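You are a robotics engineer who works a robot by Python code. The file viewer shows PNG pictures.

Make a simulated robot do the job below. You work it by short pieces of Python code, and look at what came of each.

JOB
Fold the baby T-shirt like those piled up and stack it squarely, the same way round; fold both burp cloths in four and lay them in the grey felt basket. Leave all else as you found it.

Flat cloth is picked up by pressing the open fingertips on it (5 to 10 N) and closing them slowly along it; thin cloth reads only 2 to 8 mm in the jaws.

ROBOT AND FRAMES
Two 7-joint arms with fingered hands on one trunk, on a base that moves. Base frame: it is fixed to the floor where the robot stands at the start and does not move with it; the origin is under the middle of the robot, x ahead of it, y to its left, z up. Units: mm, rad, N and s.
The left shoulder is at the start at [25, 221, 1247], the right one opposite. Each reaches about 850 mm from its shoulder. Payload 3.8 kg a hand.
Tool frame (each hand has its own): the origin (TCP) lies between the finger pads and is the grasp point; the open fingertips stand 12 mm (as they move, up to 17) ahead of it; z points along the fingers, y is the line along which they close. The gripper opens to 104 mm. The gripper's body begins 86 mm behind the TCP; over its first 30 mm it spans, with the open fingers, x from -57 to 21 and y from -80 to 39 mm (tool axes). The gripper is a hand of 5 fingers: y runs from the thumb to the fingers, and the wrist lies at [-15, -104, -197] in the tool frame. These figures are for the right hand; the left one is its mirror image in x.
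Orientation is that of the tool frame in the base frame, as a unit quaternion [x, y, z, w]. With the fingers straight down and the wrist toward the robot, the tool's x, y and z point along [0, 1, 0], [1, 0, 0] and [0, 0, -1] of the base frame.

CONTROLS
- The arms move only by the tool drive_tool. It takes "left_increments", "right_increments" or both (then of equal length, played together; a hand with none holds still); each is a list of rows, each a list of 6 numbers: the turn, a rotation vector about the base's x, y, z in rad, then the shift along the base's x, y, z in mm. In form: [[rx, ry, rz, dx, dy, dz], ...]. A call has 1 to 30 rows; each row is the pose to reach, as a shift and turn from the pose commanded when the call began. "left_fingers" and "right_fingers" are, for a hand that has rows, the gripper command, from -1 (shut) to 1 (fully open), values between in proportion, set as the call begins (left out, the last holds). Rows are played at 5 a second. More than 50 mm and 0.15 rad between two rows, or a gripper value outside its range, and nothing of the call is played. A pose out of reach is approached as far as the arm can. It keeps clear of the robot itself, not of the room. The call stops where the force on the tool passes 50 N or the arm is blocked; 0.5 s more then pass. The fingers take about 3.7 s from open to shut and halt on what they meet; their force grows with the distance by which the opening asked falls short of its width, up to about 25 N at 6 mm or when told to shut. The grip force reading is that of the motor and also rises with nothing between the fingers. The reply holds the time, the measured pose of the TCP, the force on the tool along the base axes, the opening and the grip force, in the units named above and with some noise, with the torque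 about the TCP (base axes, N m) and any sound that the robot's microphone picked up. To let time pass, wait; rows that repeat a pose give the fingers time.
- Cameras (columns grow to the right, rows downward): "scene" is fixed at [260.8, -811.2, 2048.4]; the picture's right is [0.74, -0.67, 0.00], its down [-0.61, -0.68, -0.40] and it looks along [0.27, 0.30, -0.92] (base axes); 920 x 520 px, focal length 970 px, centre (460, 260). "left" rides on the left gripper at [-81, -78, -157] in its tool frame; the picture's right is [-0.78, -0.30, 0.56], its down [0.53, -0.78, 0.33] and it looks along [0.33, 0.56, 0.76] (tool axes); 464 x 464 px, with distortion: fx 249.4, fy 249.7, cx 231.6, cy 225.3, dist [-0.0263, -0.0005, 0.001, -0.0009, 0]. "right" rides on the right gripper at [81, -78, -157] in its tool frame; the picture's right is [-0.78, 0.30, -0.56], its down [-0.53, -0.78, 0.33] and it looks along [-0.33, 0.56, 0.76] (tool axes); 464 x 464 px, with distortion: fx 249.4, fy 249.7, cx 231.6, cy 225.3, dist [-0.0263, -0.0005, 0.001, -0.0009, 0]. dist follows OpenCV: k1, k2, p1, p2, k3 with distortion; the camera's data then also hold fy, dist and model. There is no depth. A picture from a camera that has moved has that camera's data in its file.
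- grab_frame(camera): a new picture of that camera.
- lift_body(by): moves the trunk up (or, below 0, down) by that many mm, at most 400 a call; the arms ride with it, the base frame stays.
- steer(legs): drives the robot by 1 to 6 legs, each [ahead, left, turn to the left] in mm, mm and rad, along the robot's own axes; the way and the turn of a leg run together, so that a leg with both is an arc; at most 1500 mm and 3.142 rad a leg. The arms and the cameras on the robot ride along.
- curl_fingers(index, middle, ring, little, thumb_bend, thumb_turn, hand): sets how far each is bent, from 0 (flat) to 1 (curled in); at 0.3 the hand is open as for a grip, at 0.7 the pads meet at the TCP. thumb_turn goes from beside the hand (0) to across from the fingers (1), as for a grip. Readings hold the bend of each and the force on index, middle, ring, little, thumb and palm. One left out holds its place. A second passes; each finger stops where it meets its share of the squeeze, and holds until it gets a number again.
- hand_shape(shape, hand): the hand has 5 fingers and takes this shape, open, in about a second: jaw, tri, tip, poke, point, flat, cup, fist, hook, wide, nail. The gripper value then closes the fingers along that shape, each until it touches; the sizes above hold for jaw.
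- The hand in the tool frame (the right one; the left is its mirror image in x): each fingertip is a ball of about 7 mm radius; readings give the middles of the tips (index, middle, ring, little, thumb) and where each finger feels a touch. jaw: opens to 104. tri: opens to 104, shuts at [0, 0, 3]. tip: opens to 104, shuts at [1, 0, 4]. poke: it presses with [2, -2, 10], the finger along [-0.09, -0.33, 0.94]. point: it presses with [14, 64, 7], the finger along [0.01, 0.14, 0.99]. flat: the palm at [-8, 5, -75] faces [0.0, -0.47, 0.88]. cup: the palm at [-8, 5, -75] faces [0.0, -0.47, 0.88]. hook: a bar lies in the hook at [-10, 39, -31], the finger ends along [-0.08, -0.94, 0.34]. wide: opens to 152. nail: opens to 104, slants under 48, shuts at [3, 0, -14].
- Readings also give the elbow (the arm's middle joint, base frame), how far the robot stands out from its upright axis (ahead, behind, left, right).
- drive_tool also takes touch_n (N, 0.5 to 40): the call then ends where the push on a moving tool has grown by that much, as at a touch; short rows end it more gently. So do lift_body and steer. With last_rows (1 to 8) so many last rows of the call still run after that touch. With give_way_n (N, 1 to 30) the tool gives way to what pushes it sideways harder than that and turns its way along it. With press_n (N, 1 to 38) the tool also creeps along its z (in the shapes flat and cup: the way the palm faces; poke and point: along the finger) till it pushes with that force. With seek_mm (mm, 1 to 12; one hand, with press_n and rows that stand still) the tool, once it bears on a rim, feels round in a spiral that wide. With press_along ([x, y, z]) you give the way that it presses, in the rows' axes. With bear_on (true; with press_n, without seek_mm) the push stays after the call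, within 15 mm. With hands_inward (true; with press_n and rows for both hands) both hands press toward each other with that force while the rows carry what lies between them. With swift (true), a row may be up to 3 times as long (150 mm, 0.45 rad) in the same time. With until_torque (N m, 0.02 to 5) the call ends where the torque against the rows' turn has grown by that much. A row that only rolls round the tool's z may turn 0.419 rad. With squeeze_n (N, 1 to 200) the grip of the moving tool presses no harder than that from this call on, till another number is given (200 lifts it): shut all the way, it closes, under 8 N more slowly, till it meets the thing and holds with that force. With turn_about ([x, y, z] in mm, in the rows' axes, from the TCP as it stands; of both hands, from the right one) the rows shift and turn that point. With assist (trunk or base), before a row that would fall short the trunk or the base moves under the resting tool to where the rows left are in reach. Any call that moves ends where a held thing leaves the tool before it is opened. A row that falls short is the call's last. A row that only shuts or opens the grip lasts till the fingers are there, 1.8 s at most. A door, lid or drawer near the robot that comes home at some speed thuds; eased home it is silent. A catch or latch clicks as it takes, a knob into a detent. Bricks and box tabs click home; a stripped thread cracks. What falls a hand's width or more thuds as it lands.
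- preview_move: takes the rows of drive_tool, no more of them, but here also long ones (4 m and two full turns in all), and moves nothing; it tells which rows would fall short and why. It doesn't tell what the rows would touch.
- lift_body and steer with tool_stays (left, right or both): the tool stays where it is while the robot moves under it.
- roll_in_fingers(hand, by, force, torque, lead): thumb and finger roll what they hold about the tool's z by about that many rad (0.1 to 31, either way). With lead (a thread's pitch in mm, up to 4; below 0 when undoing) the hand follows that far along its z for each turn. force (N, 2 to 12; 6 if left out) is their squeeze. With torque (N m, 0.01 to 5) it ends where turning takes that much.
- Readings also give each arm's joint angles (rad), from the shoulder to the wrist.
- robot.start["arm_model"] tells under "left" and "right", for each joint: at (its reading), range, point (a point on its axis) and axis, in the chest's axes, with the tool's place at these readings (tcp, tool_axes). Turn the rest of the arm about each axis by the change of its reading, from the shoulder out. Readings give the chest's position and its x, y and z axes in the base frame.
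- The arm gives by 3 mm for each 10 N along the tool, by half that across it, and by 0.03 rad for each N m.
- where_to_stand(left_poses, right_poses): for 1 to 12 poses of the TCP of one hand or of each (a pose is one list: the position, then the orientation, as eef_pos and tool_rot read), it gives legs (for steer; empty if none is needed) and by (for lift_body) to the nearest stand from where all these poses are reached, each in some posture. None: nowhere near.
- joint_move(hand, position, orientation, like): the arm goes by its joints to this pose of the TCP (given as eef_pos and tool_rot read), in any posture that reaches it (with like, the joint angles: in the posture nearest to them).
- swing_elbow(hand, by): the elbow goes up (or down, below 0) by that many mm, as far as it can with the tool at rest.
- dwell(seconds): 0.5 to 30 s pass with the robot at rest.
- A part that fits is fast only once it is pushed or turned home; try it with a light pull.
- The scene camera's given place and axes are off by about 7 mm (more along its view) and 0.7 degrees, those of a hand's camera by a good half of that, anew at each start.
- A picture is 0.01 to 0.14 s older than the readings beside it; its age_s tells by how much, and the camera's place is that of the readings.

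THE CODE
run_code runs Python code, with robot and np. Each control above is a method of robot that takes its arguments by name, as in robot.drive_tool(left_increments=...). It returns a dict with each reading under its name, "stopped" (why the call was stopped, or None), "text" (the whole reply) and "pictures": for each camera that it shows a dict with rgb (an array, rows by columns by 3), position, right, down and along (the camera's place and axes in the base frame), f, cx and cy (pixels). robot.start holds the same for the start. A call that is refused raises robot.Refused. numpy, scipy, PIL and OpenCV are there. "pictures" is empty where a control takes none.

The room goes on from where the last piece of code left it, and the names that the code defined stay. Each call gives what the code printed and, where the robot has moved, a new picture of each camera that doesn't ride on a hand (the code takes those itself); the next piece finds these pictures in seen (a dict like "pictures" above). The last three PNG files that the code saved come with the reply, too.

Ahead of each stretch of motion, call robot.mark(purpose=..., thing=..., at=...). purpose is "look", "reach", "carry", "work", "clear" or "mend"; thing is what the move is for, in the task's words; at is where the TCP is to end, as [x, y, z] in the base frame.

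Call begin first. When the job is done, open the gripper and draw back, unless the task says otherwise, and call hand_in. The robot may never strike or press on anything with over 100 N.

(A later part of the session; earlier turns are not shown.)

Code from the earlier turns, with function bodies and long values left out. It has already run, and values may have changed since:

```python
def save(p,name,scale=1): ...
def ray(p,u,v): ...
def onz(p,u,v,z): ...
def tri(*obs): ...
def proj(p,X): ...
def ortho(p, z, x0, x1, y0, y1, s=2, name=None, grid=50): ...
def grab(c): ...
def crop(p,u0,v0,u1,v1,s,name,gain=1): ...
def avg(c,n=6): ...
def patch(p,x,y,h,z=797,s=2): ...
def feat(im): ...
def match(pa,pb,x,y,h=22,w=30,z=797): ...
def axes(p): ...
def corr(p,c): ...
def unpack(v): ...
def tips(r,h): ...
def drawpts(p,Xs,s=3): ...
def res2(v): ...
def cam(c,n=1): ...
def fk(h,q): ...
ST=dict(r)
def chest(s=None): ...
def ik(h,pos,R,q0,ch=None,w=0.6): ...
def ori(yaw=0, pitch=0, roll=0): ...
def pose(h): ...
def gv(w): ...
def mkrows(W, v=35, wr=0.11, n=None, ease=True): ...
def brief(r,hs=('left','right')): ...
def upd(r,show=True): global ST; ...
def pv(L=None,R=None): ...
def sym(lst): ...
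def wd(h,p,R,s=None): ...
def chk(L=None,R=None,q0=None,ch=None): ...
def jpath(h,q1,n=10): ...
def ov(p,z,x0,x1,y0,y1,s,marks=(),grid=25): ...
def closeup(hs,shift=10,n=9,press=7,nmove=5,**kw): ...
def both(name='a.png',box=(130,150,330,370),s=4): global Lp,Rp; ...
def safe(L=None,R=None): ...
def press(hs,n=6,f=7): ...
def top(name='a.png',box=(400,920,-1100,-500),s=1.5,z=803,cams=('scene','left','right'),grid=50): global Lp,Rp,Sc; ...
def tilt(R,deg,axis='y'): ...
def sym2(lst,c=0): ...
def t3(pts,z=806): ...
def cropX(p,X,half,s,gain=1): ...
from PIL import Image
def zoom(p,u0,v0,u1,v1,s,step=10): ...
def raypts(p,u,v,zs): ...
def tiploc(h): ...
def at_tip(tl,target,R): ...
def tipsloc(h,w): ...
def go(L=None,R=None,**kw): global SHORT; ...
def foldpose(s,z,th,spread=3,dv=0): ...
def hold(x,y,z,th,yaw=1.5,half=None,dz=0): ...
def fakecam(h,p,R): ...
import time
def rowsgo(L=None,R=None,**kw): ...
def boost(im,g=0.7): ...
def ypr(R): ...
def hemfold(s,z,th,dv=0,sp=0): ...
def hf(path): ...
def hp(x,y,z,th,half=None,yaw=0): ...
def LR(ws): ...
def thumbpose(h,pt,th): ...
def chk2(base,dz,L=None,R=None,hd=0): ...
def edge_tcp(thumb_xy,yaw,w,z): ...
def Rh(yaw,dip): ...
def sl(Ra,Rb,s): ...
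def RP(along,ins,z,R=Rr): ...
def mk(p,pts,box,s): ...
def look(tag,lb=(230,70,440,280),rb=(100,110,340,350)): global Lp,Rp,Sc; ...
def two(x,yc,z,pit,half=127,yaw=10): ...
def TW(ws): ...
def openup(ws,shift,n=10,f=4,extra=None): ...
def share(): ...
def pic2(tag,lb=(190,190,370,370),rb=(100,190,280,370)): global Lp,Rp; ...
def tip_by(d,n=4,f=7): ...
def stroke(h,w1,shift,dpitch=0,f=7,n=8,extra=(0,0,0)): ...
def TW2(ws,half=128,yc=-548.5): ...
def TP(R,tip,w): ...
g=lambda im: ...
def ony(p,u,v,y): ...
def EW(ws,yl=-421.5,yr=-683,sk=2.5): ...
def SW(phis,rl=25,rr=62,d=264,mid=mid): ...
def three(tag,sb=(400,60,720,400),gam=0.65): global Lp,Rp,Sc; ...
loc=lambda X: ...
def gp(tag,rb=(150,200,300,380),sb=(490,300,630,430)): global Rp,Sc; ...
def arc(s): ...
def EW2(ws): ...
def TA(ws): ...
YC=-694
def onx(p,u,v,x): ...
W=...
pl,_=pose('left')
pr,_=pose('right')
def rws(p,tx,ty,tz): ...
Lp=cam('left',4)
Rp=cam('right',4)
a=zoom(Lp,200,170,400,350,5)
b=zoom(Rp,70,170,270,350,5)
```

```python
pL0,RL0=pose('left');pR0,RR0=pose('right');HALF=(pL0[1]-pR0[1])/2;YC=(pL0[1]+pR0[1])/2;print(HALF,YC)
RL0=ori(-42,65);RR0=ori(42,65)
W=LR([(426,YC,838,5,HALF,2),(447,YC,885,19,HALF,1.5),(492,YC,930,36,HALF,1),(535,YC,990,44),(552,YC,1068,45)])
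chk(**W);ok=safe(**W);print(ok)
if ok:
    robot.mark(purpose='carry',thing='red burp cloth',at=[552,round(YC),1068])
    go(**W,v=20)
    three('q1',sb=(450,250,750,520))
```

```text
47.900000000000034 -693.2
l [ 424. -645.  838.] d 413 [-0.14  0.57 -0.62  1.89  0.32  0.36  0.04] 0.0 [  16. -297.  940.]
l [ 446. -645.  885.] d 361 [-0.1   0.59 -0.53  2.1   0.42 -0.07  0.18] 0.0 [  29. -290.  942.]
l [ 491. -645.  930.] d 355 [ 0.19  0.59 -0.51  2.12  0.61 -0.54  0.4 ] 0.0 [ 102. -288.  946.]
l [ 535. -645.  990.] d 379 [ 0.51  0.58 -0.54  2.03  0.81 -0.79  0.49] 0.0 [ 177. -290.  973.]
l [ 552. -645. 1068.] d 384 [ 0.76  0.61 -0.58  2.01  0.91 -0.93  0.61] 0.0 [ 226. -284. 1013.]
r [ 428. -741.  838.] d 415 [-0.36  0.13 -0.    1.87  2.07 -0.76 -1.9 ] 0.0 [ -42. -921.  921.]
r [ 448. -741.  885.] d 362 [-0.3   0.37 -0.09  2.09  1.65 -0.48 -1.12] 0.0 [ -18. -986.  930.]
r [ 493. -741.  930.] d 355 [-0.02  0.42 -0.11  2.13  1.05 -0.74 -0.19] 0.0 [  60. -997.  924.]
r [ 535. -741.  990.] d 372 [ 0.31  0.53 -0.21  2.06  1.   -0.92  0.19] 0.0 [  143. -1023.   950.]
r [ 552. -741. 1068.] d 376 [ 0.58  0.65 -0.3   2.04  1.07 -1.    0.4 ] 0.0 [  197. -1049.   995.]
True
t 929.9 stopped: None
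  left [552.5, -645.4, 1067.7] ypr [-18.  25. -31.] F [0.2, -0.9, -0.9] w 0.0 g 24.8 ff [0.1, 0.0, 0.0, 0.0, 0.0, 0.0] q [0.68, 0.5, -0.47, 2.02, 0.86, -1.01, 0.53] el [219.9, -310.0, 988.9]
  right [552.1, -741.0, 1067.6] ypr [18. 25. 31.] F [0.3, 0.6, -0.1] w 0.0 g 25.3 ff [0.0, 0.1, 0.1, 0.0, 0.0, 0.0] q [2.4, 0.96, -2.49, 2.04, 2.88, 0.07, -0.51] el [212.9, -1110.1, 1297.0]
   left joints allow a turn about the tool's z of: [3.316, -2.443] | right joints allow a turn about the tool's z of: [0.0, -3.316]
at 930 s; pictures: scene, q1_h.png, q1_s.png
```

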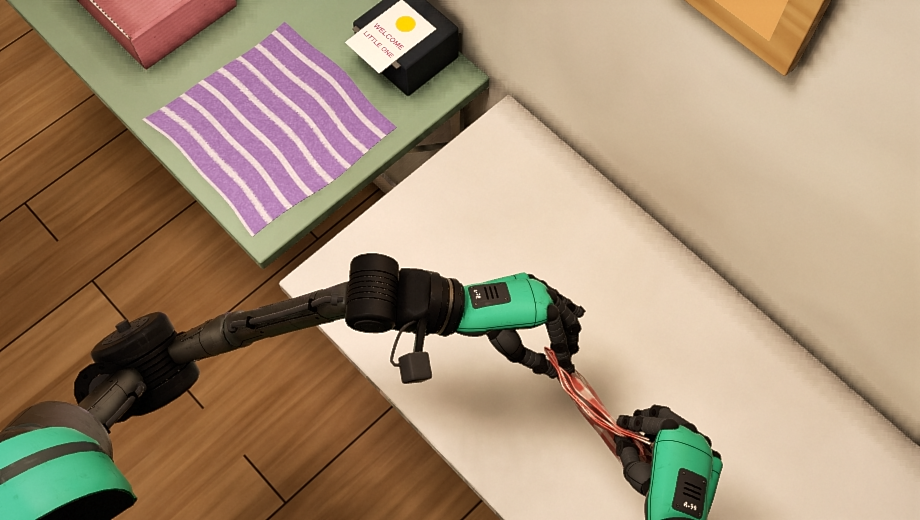

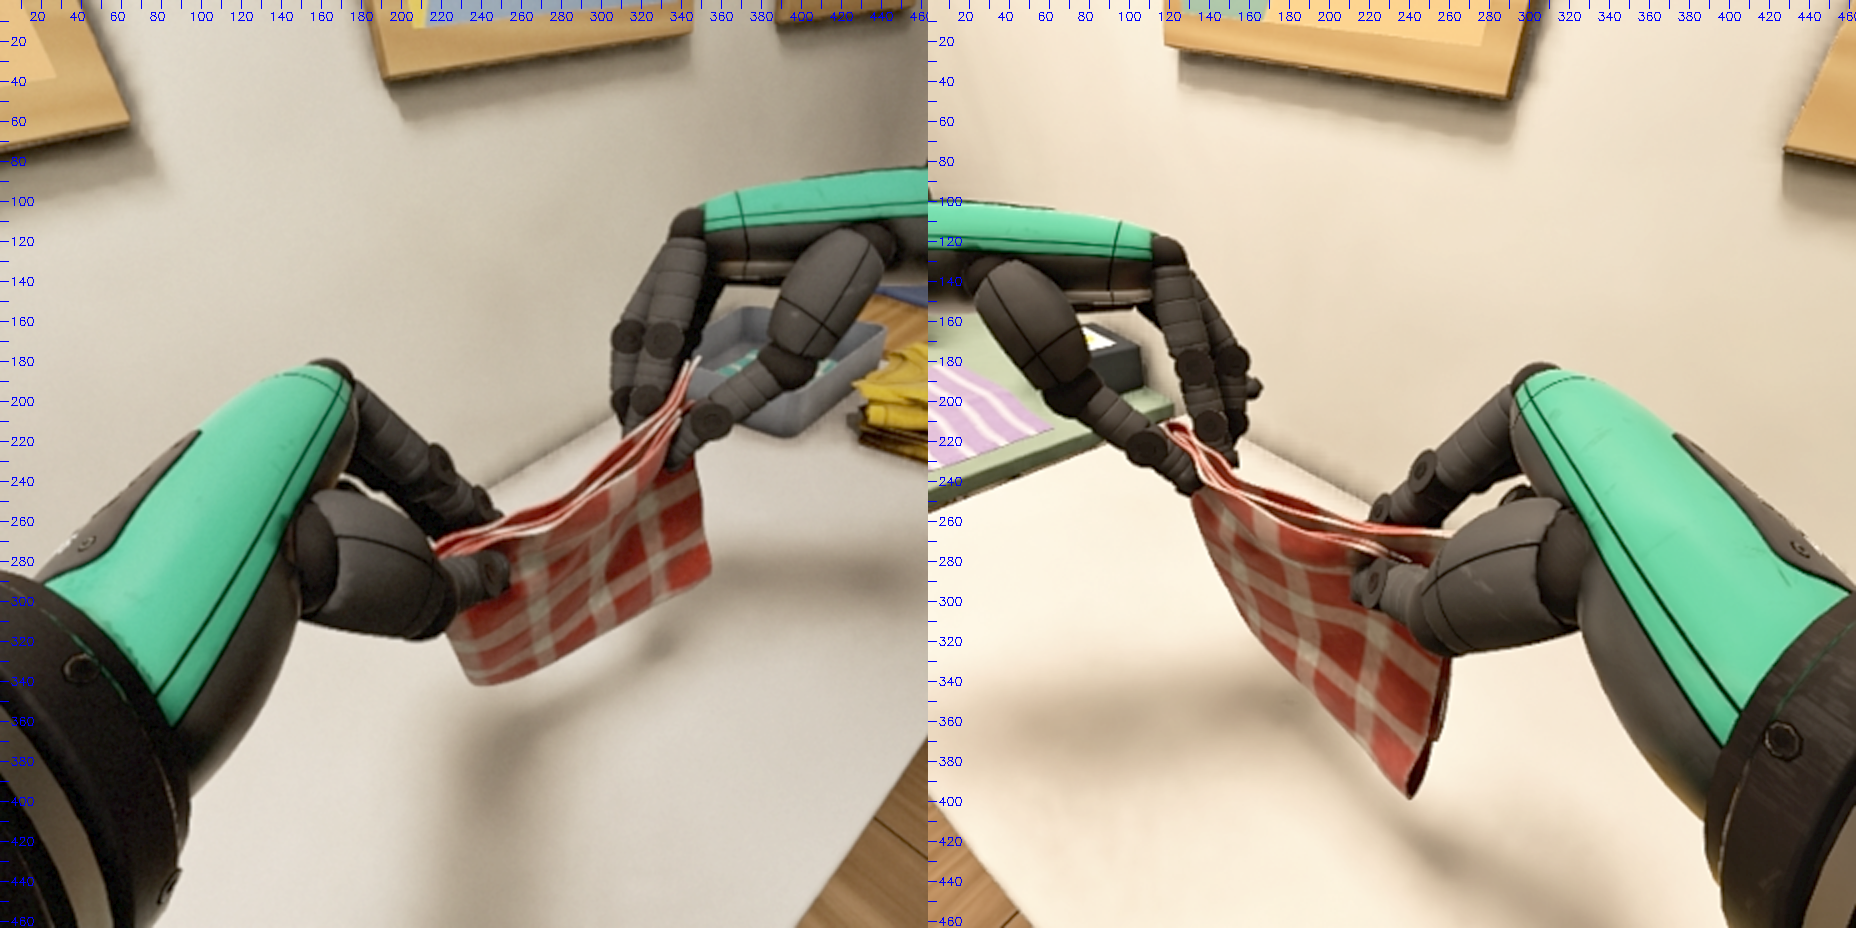

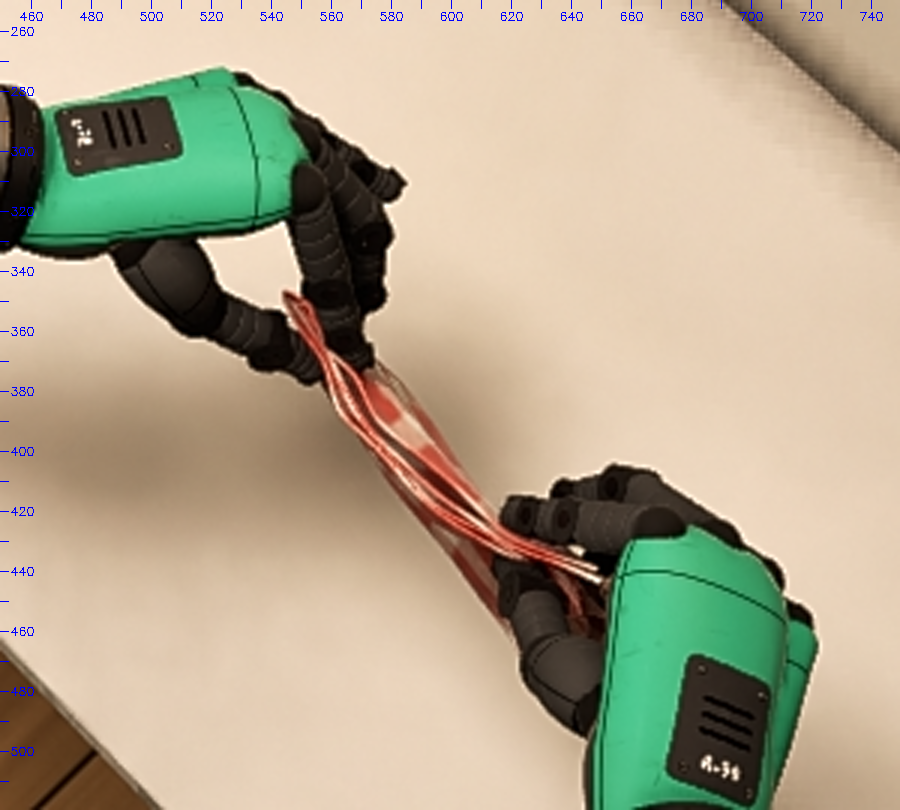

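```python
print('bottom right',tri((Lp,355,286),(Rp,241,399)),'bottom left',onx(Lp,240,342,556))
YB=-1272
WB=LR([(700,YB,1060,34),(770,YB,1035,22),(812,YB,997,15),(828,YB,978,15,HALF,-15),(829,YB,950,16,HALF,-16),(806,YB,922,32,HALF,-10),(776,YB,892,52,HALF,-3),(753,YB,866,70,HALF,1)])
chk2((125,-1277),0,hd=0.018,**WB)
```

```text
bottom right (array([ 544.7, -787.2,  952.3]), [2.8, 2.8]) bottom left [ 556.  -632.5  984.9]
l [  700. -1224.  1060.] d 412 [ 0.67  0.59 -0.48  1.89  0.99 -0.74  0.28] 0.0 [ 314. -902.  997.]
l [  770. -1224.  1035.] d 478 [ 0.75  0.5  -0.56  1.59  1.23 -0.45 -0.2 ] 0.0 [ 335. -925.  999.]
l [  812. -1224.   997.] d 529 [ 0.72  0.28 -0.41  1.31  1.6  -0.47 -0.9 ] 0.0 [ 343. -982.  978.]
l [  840. -1226.   978.] d 607 [ 1.02  0.1  -0.2   0.65  1.81 -0.95 -1.42] 0.0 [  406. -1029.  1040.]
l [  842. -1226.   950.] d 620 [ 1.12  0.05 -0.08  0.38  1.77 -1.03 -1.58] 0.1 [  421. -1041.  1067.]
l [  814. -1225.   922.] d 584 [ 0.87  0.19 -0.35  0.9   1.6  -0.8  -0.92] 0.0 [  379. -1008.  1007.]
l [  779. -1224.   892.] d 557 [ 0.83  0.33 -0.57  1.12  1.35 -0.77 -0.23] 0.0 [ 364. -973. 1002.]
l [  752. -1224.   866.] d 560 [ 0.89  0.37 -0.7   1.1   1.31 -0.89  0.13] 0.0 [ 372. -965. 1015.]
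r [  700. -1320.  1060.] d 407 [ 2.12  0.87 -2.28  1.91  2.52  0.25 -0.32] 0.1 [  359. -1702.  1267.]
r [  770. -1320.  1035.] d 473 [ 1.55  0.83 -1.73  1.61  2.01  0.19 -0.26] 0.0 [  381. -1690.  1164.]
r [  812. -1320.   997.] d 524 [ 1.36  0.69 -1.6   1.34  1.29  0.29  0.27] 0.0 [  397. -1657.  1119.]
r [  816. -1318.   978.] d 504 [ 1.27  0.66 -1.56  1.45  2.28  0.47 -0.77] 0.0 [  395. -1649.  1099.]
r [  816. -1318.   950.] d 513 [ 1.1   0.62 -1.37  1.4   2.21  0.42 -0.85] 0.0 [  383. -1639.  1062.]
r [  798. -1319.   922.] d 514 [ 1.38  0.66 -1.74  1.4   2.39  0.28 -0.55] 0.0 [  401. -1650.  1119.]
r [  773. -1320.   892.] d 532 [ 1.26  0.65 -1.5   1.29  1.71 -0.23  0.19] 0.0 [  395. -1648.  1097.]
r [  754. -1320.   866.] d 562 [ 1.1   0.51 -1.13  1.08  1.69 -0.7   0.11] 0.0 [  396. -1614.  1060.]
at 930 s; pictures: none, as the robot has not moved
```

```python
b=np.array(ST['robot x, y, heading']);d=np.array([128,-1262])-b[:2];c,s=np.cos(b[2]),np.sin(b[2])
robot.mark(purpose='carry',thing='red burp cloth',at=[658,-1293,1068])
upd(robot.steer(legs=[[float(d[0]*c+d[1]*s),float(-d[0]*s+d[1]*c),0]]));print(ST['robot x, y, heading'])
time.sleep(1)
Lp=cam('left',3);Rp=cam('right',3)
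a=zoom(Lp,0,0,464,464,2);b=zoom(Rp,0,0,464,464,2)
Image.fromarray((255*(np.hstack([a,b])/255.)**0.7).astype(np.uint8)).save('q2.png')
```

```text
t 933.9 stopped: None
  left [656.3, -1241.2, 1067.3] ypr [-18.  25. -32.] F [-0.1, -1.5, -0.8] w 0.0 g 24.9 ff [0.0, 0.0, 0.0, 0.1, 0.1, 0.1] q [0.69, 0.49, -0.47, 2.01, 0.87, -1.02, 0.53] el [324.9, -905.1, 988.9]
  right [655.7, -1336.9, 1067.6] ypr [18. 25. 31.] F [0.0, 0.9, -0.3] w 0.0 g 25.2 ff [0.0, 0.0, 0.0, 0.0, 0.0, 0.1] q [2.4, 0.96, -2.49, 2.04, 2.88, 0.07, -0.51] el [316.1, -1704.1, 1297.1]
[126.9, -1256.5, 0.01]
at 934 s; pictures: scene, q2.png
```

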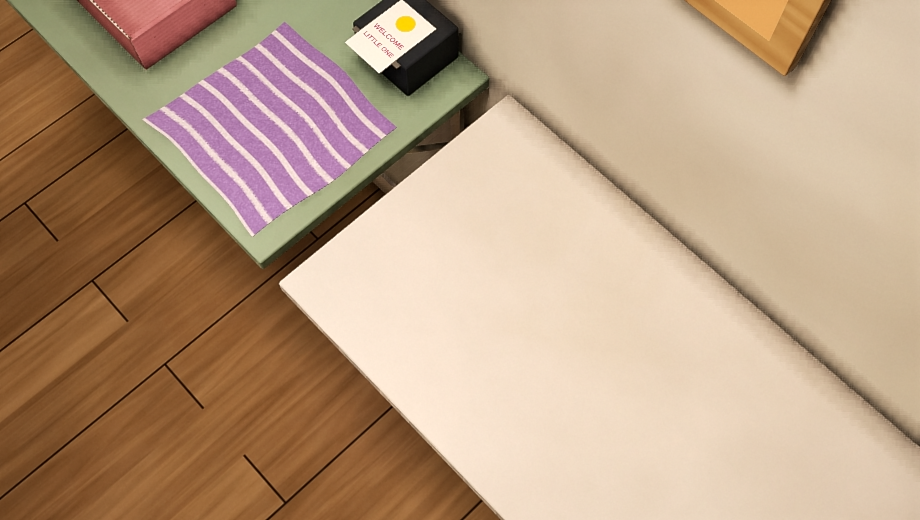

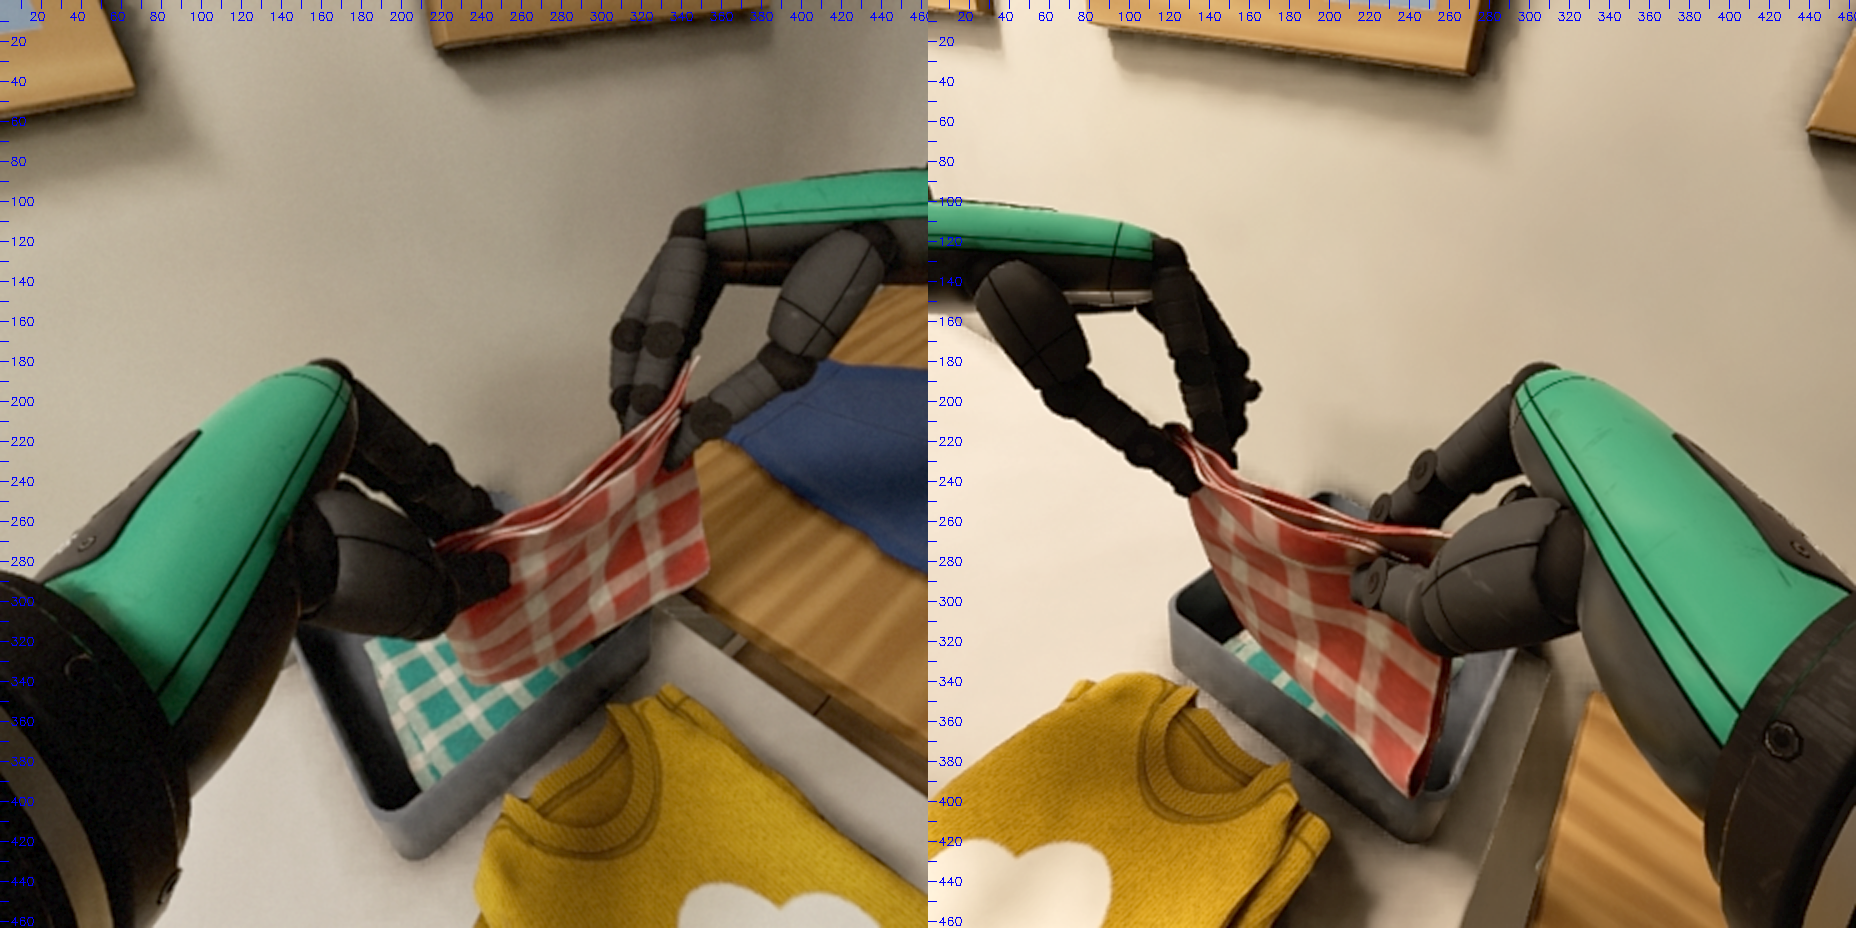

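```python
a=zoom(Lp,140,200,380,440,4);b=zoom(Rp,90,200,330,440,4)
Image.fromarray((255*(np.hstack([a,b])/255.)**0.6).astype(np.uint8)).save('q3.png')
print('rim FL',tri((Lp,196,408),(Rp,122,300)),onz(Lp,196,408,877).round(),onz(Rp,122,300,877).round())
print('rim FR',onz(Rp,240,402,877).round(),'rim BL',onz(Rp,194,246,877).round())
```

```text
rim FL (array([  688.2, -1164.2,   877.8]), [0.4, 0.4]) [  689. -1164.   877.] [  688. -1164.   877.]
rim FR [  679. -1381.   877.] rim BL [  871. -1154.   877.]
at 934 s; pictures: q3.png
```

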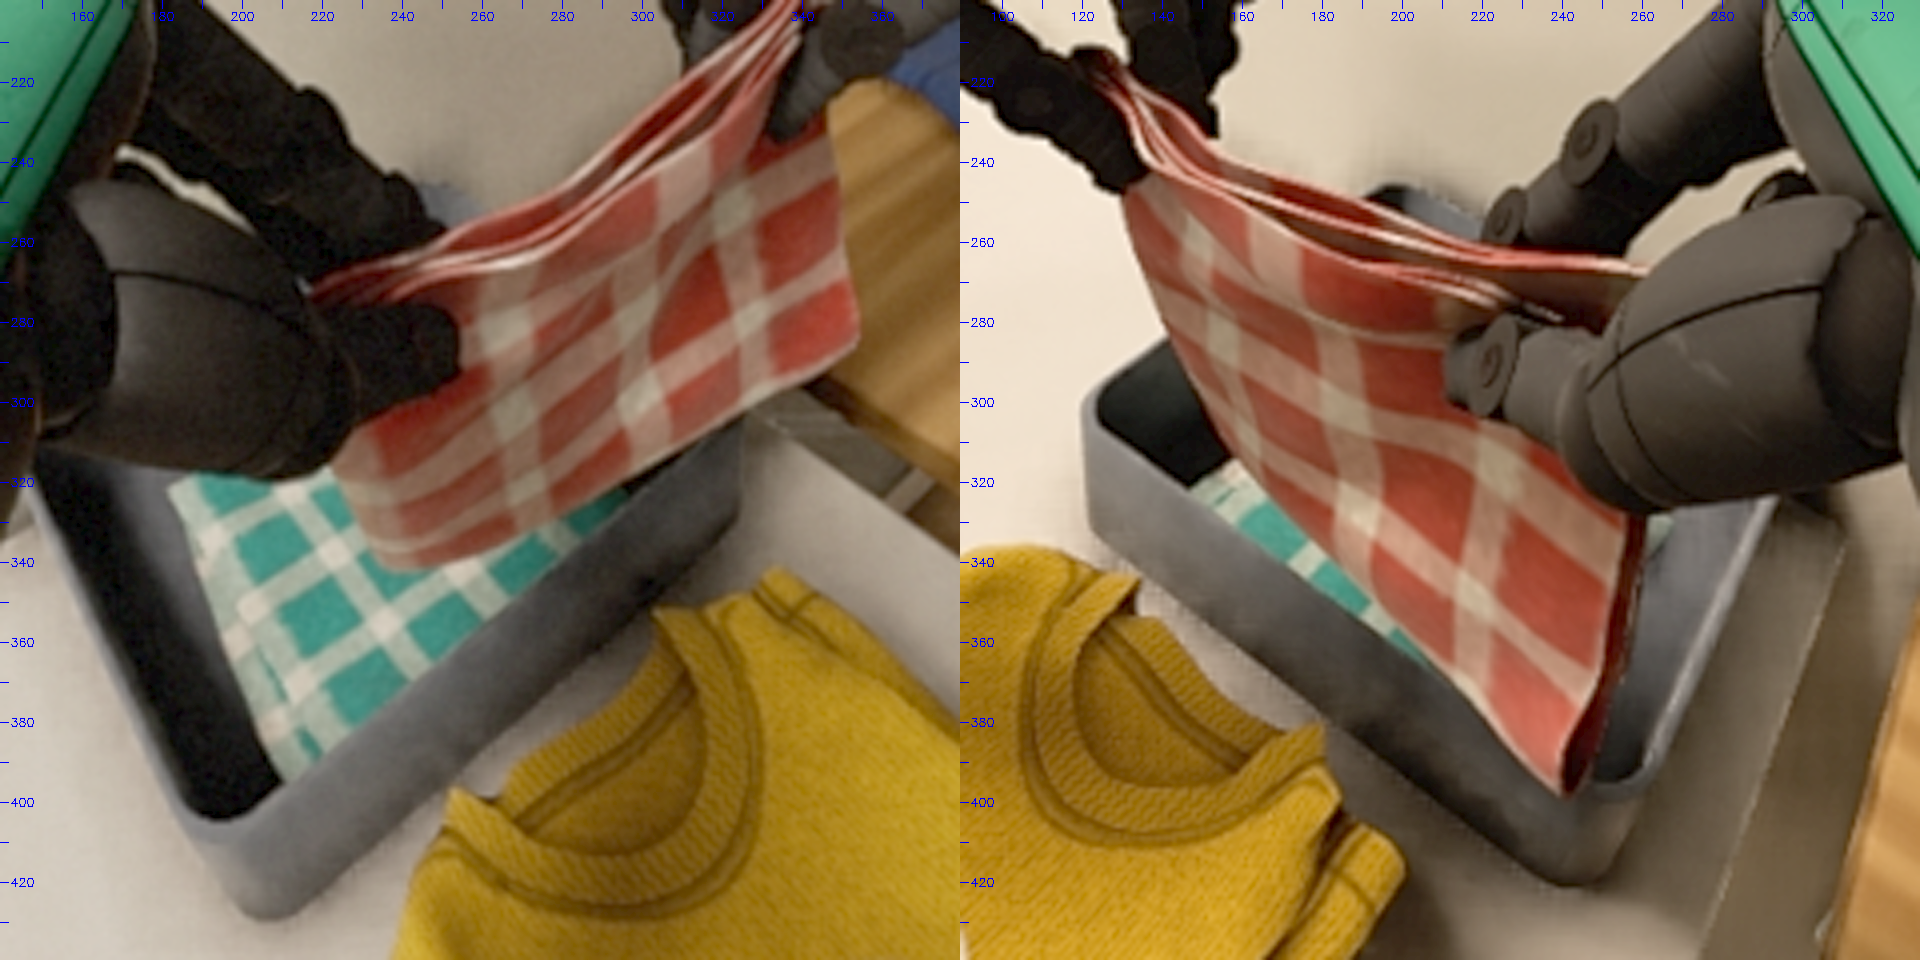

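```python
for nm,a,b in [('V4H3',(327,281),(217,348)),('V3H3',(300,300),(188,329)),('V2H3',(271,318),(163,307)),('V4bot',(330,298),(217,373)),('V3bot',(305,313),(191,351)),('V2bot',(273,332),(168,325)),('corner',(354,286),(241,398)),('V4H2',(323,252),(226,318)),('V3H2',(298,273),(185,300)),('V2H2',(267,302),(156,287))]:
    print(nm,tri((Lp,*a),(Rp,*b)))
for nm,P_,pts in [('L rim front',Lp,[(205,402),(260,353),(300,319)]),('L rim left',Lp,[(186,398),(150,315)]),('R rim front',Rp,[(126,307),(200,365)]),('R rim right',Rp,[(260,390),(290,325)]),('R rim left',Rp,[(126,297),(141,285)]),('R rim back',Rp,[(200,248),(217,254)])]:
    print(nm,[onz(P_,u,v,877).round().tolist() for u,v in pts])
print('teal',onz(Lp,181,321,818).round(),onz(Lp,212,394,818).round(),onz(Rp,268,329,818).round())
print('collar',tri((Lp,252,397),(Rp,133,345)),tri((Lp,303,352),(Rp,179,381)))
```

```text
V4H3 (array([  656.4, -1344.3,   981.1]), [1.8, 1.8])
V3H3 (array([  660.1, -1307.9,   974. ]), [2.9, 2.9])
V2H3 (array([  663.4, -1270.2,   973.5]), [2.7, 2.7])
V4bot (array([  656.6, -1351.5,   946.7]), [2.6, 2.6])
V3bot (array([  660.9, -1315.8,   943.8]), [3.7, 3.7])
V2bot (array([  669.8, -1273.7,   938.9]), [2.6, 2.6])
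corner (array([  648.3, -1382.7,   951.7]), [1.8, 1.8])
V4H2 (array([  661.1, -1343.2,  1019.6]), [2.2, 2.2])
V3H2 (array([  655.1, -1303.5,  1019.1]), [3.8, 3.8])
V2H2 (array([  657.4, -1265.4,  1006.3]), [3.7, 3.7])
L rim front [[688.0, -1176.0, 877.0], [696.0, -1263.0, 877.0], [700.0, -1339.0, 877.0]]
L rim left [[706.0, -1159.0, 877.0], [863.0, -1158.0, 877.0]]
R rim front [[684.0, -1178.0, 877.0], [684.0, -1317.0, 877.0]]
R rim right [[705.0, -1394.0, 877.0], [823.0, -1391.0, 877.0]]
R rim left [[696.0, -1163.0, 877.0], [727.0, -1161.0, 877.0]]
R rim back [[875.0, -1167.0, 877.0], [884.0, -1204.0, 877.0]]
teal [  869. -1199.   818.] [  721. -1187.   818.] [  842. -1360.   818.]
collar (array([  660.4, -1225.3,   863.7]), [4.1, 4.1]) (array([  659.1, -1307.9,   873.7]), [3.8, 3.8])
at 934 s; pictures: none, as the robot has not moved
```

```python
ws=[(715,-1280,1062,36,HALF,2),(775,-1270,1040,24,HALF,4),(818,-1262,1005,16,HALF,6),(832,-1260,975,15,HALF,7),(833,-1260,948,17,HALF,7),(808,-1263,922,32,HALF,6),(778,-1267,894,52,HALF,4),(753,-1271,867,70,HALF,2)]
WB=LR(ws);print(safe(**WB))
```

```text
True
at 934 s; pictures: scene
```

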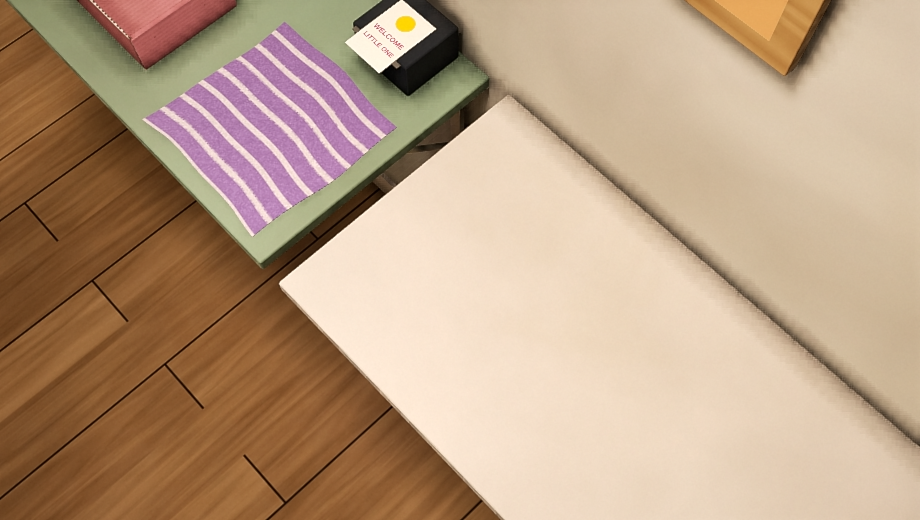

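```python
robot.mark(purpose='carry',thing='red burp cloth',at=[753,-1271,867])
go(**LR(ws[:3]+[(828,-1260,984,15,HALF,7)]),v=16)
time.sleep(1)
Lp=cam('left',3);Rp=cam('right',3)
a=zoom(Lp,150,200,414,464,3);b=zoom(Rp,50,200,314,464,3)
Image.fromarray((255*(np.hstack([a,b])/255.)**0.6).astype(np.uint8)).save('q4.png')
```

```text
t 937.7 stopped: None
  left [822.0, -1211.5, 983.8] ypr [-20.  52. -17.] F [0.8, 0.8, -1.0] w 0.0 g 25.0 ff [0.0, 0.0, 0.0, 0.0, 0.1, 0.0] q [0.93, 0.52, -0.96, 1.32, 1.57, 0.0, -0.47] el [365.2, -907.0, 1028.9]
  right [834.0, -1306.4, 984.2] ypr [34. 52. 17.] F [0.1, -0.9, 0.9] w 0.0 g 24.9 ff [0.0, 0.0, 0.1, 0.0, 0.0, 0.0] q [0.94, 0.42, -0.73, 1.05, 2.33, -0.49, -1.37] el [384.1, -1573.9, 1027.0]
   left joints allow a turn about the tool's z of: [0.0, 0.0] | right joints allow a turn about the tool's z of: [0.698, -0.698]
at 938 s; pictures: scene, q4.png
```

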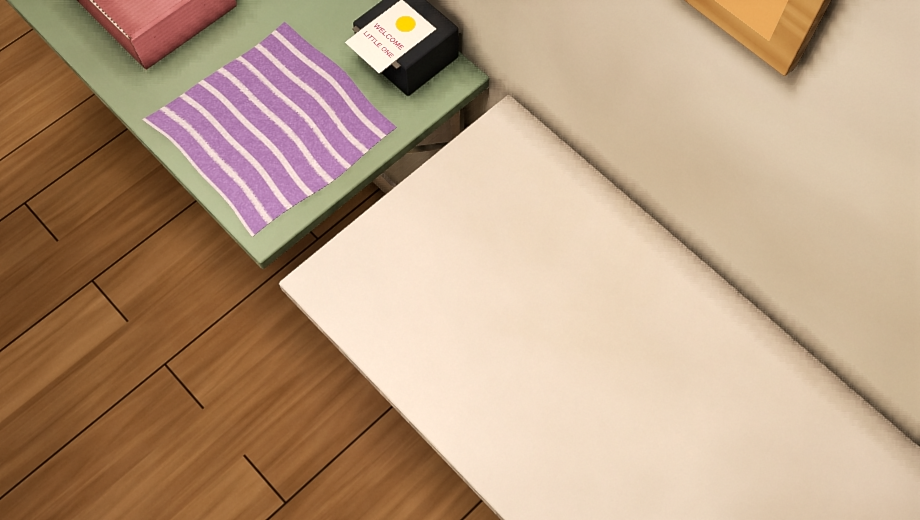

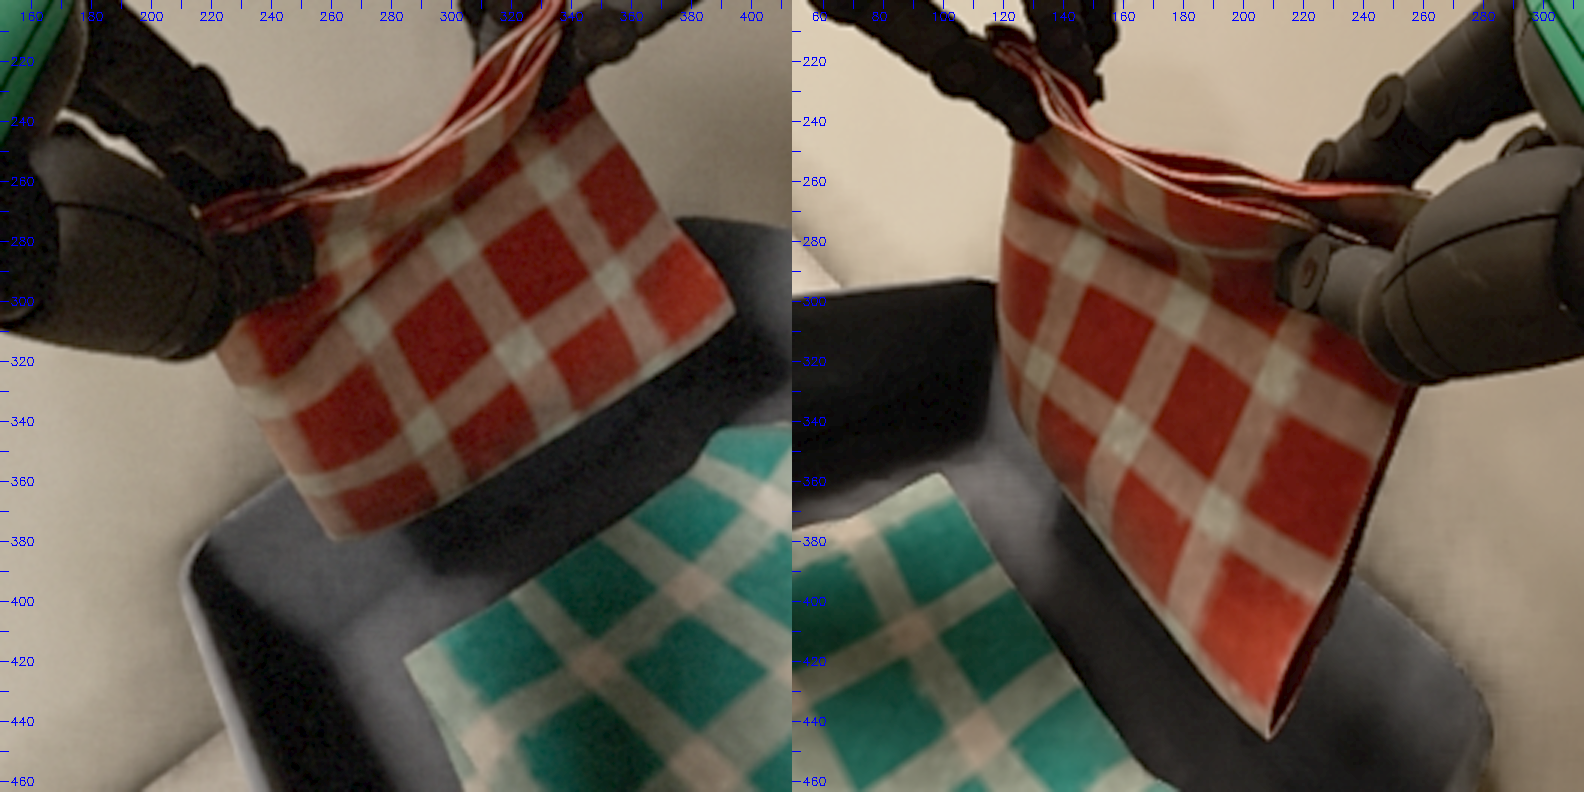

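```python
for nm,a,b in [('V4H3',(354,292),(191,372)),('V3H3',(322,318),(160,343)),('V2H3',(290,342),(132,322)),('V4bot',(370,320),(176,409)),('V3bot',(335,343),(152,379)),('V2bot',(302,365),(130,349)),('corner',(394,303),(208,446)),
  ('teal BL',(285,419),(99,357)),('teal x1',(347,420),(89,410)),]:
    print(nm,tri((Lp,*a),(Rp,*b)))
print('left corner',[onz(Lp,261,380,z).round().tolist() for z in (855,865,875)])
print('teal far edge',[onz(Lp,u,v,816).round().tolist() for u,v in [(285,419),(340,384),(382,352)]],[onz(Rp,u,v,816).round().tolist() for u,v in [(99,357),(135,410),(168,458)]])
print('back rim',[onz(Lp,u,v,877).round().tolist() for u,v in [(220,374),(243,360),(378,272)]],[onz(Rp,u,v,877).round().tolist() for u,v in [(112,293),(243,393),(280,435)]])
```

```text
V4H3 (array([  842. , -1310.4,   901.7]), [2.9, 2.9])
V3H3 (array([  846.2, -1270. ,   896.9]), [1.7, 1.7])
V2H3 (array([  845.8, -1231.9,   894. ]), [2.8, 2.8])
V4bot (array([  840.2, -1313.3,   869.9]), [2.6, 2.6])
V3bot (array([  852. , -1275. ,   862.3]), [3.0, 3.0])
V2bot (array([  855.2, -1235.4,   862.6]), [1.9, 1.9])
corner (array([  841.3, -1348.1,   867.8]), [3.0, 3.0])
teal BL (array([  858.6, -1198.8,   824.5]), [2.0, 2.0])
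teal x1 (array([  826.8, -1244. ,   815. ]), [2.8, 2.8])
left corner [[885.0, -1197.0, 855.0], [871.0, -1195.0, 865.0], [857.0, -1194.0, 875.0]]
teal far edge [[871.0, -1200.0, 816.0], [864.0, -1266.0, 816.0], [863.0, -1326.0, 816.0]] [[864.0, -1193.0, 816.0], [857.0, -1268.0, 816.0], [853.0, -1321.0, 816.0]]
back rim [[899.0, -1162.0, 877.0], [897.0, -1190.0, 877.0], [895.0, -1387.0, 877.0]] [[875.0, -1160.0, 877.0], [899.0, -1344.0, 877.0], [889.0, -1387.0, 877.0]]
at 938 s; pictures: none, as the robot has not moved
```

```python
ws1=[(835,-1260,952,16,HALF,11),(832,-1261,932,20,HALF,11),(808,-1263,914,34,HALF,8),(783,-1267,894,50,HALF,4.5)]
ws2=[(768,-1269,881,60,HALF,3),(754,-1271,868,69,HALF,1)]
ok=safe(**LR(ws1+ws2));print(ok)
if ok:
    go(**LR(ws1),v=11,wr=0.08)
    if not SHORT and not ST['stopped']:
        go(**LR(ws2),v=6,wr=0.07,touch_n=5)
    Lp=cam('left',3);Rp=cam('right',3)
    a=zoom(Lp,0,0,464,464,2);b=zoom(Rp,0,0,464,464,2)
    Image.fromarray((255*(np.hstack([a,b])/255.)**0.6).astype(np.uint8)).save('q5.png')
```

```text
True
t 941.2 stopped: None
  left [779.2, -1219.1, 893.9] ypr [-13.  20. -33.] F [0.2, -1.4, -0.4] w 0.0 g 25.3 ff [0.1, 0.0, 0.1, 0.1, 0.0, 0.0] q [0.72, 0.27, -0.5, 1.27, 1.03, -0.7, 0.01] el [346.1, -966.0, 979.1]
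  right [786.8, -1314.5, 893.5] ypr [22. 20. 33.] F [0.2, 1.3, -0.3] w 0.0 g 25.4 ff [0.0, 0.0, 0.0, 0.1, 0.0, 0.0] q [1.15, 0.58, -1.25, 1.09, 2.11, -0.46, -0.45] el [395.0, -1609.9, 1073.1]
   left joints allow a turn about the tool's z of: [0.873, -2.094] | right joints allow a turn about the tool's z of: [0.0, -0.524]
t 943.6 stopped: None
  left [753.1, -1223.8, 868.0] ypr [-15.   2. -39.] F [-0.1, -1.7, 0.0] w 0.0 g 25.1 ff [0.1, 0.1, 0.0, 0.1, 0.1, 0.0] q [0.82, 0.24, -0.51, 1.11, 1.12, -0.96, 0.11] el [366.0, -975.1, 996.0]
  right [754.9, -1318.9, 868.5] ypr [17.  2. 38.] F [0.5, 2.0, -0.6] w 0.0 g 25.1 ff [0.1, 0.0, 0.1, 0.1, 0.0, 0.0] q [1.28, 0.6, -1.48, 1.1, 2.05, -0.56, -0.02] el [402.9, -1613.9, 1099.0]
   left joints allow a turn about the tool's z of: [0.698, -1.571] | right joints allow a turn about the tool's z of: [1.745, -0.698]
at 944 s; pictures: scene, q5.png
```

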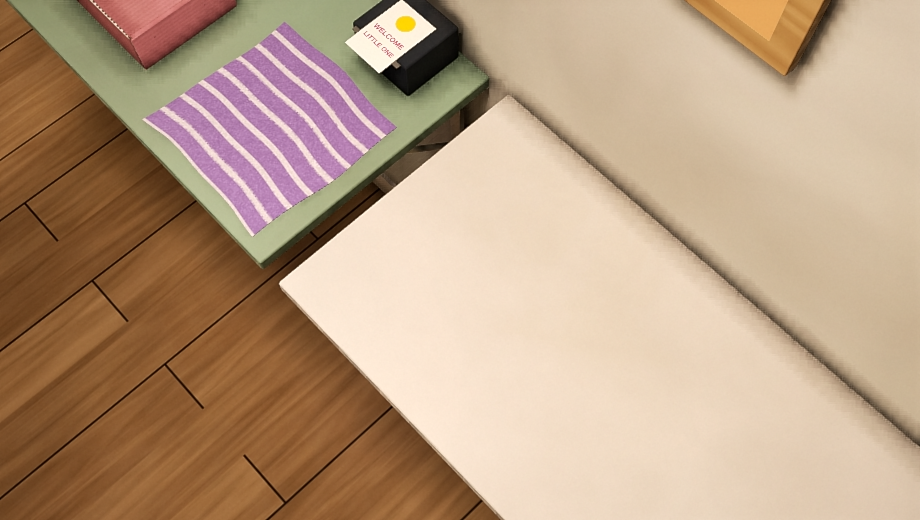

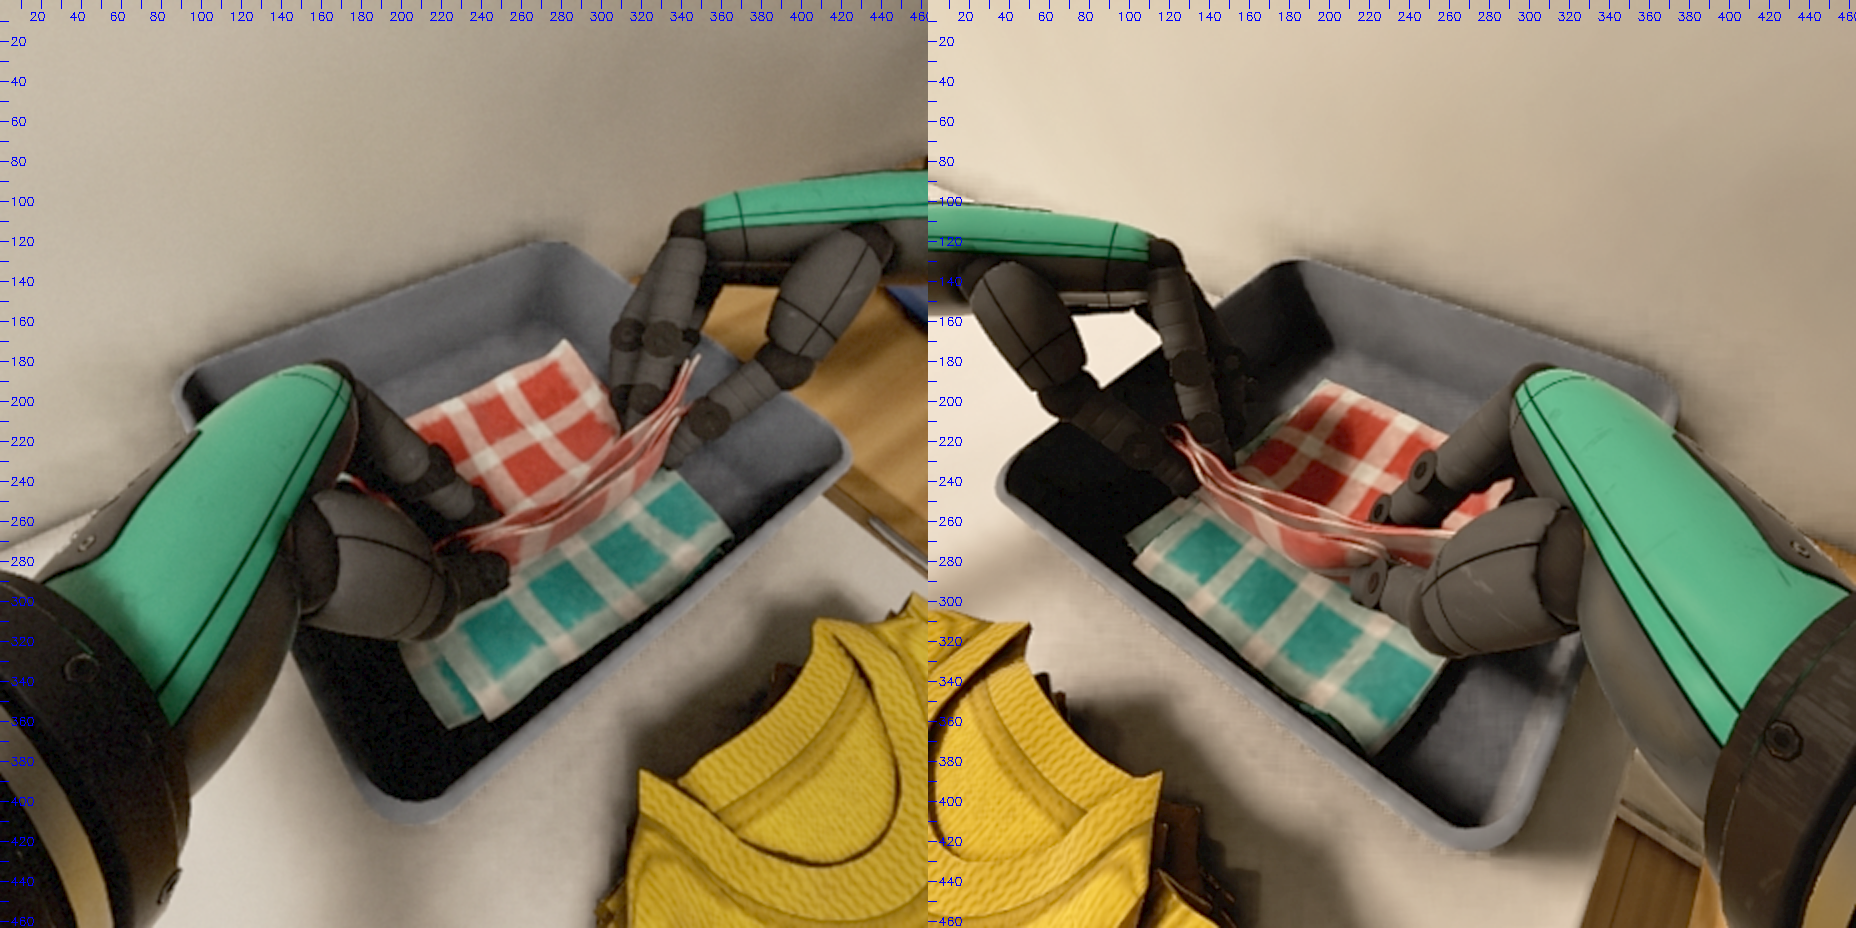

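```python
print('far corners',onz(Rp,199,188,826).round(),tri((Lp,282,169),(Rp,291,238)))
robot.mark(purpose='clear',thing='red burp cloth',at=[730,-1271,915])
W=LR([(751,-1271,868,69,HALF,1),(744,-1271,870,69,HALF,1),(735,-1271,885,69,HALF,1),(731,-1271,912,67,HALF,1)])
if safe(**W):
    go(**W,n=10,lw=26,rw=26)
    time.sleep(1)
    Lp=cam('left',3);Rp=cam('right',3)
    a=zoom(Lp,0,0,464,464,2);b=zoom(Rp,0,0,464,464,2)
    Image.fromarray((255*(np.hstack([a,b])/255.)**0.6).astype(np.uint8)).save('q6.png')
```

```text
far corners [  850. -1206.   826.] (array([  829.2, -1339.7,   855.8]), [6.9, 6.9])
t 946.0 stopped: None
  left [730.5, -1222.3, 911.9] ypr [-16.   3. -38.] F [-0.2, -0.6, -0.5] w 28.6 g 0.0 ff [0.0, 0.0, 0.0, 0.0, 0.1, 0.1] q [0.77, 0.32, -0.51, 1.35, 1.06, -1.03, 0.26] el [353.8, -954.0, 990.9]
  right [731.4, -1320.0, 911.8] ypr [17.  3. 38.] F [-0.1, 0.6, -0.7] w 25.5 g 0.0 ff [0.0, 0.1, 0.1, 0.0, 0.0, 0.1] q [1.36, 0.74, -1.53, 1.36, 1.93, -0.51, 0.19] el [388.8, -1649.1, 1124.9]
   left joints allow a turn about the tool's z of: [1.047, -1.92] | right joints allow a turn about the tool's z of: [2.094, -1.047]
at 946 s; pictures: scene, q6.png
```

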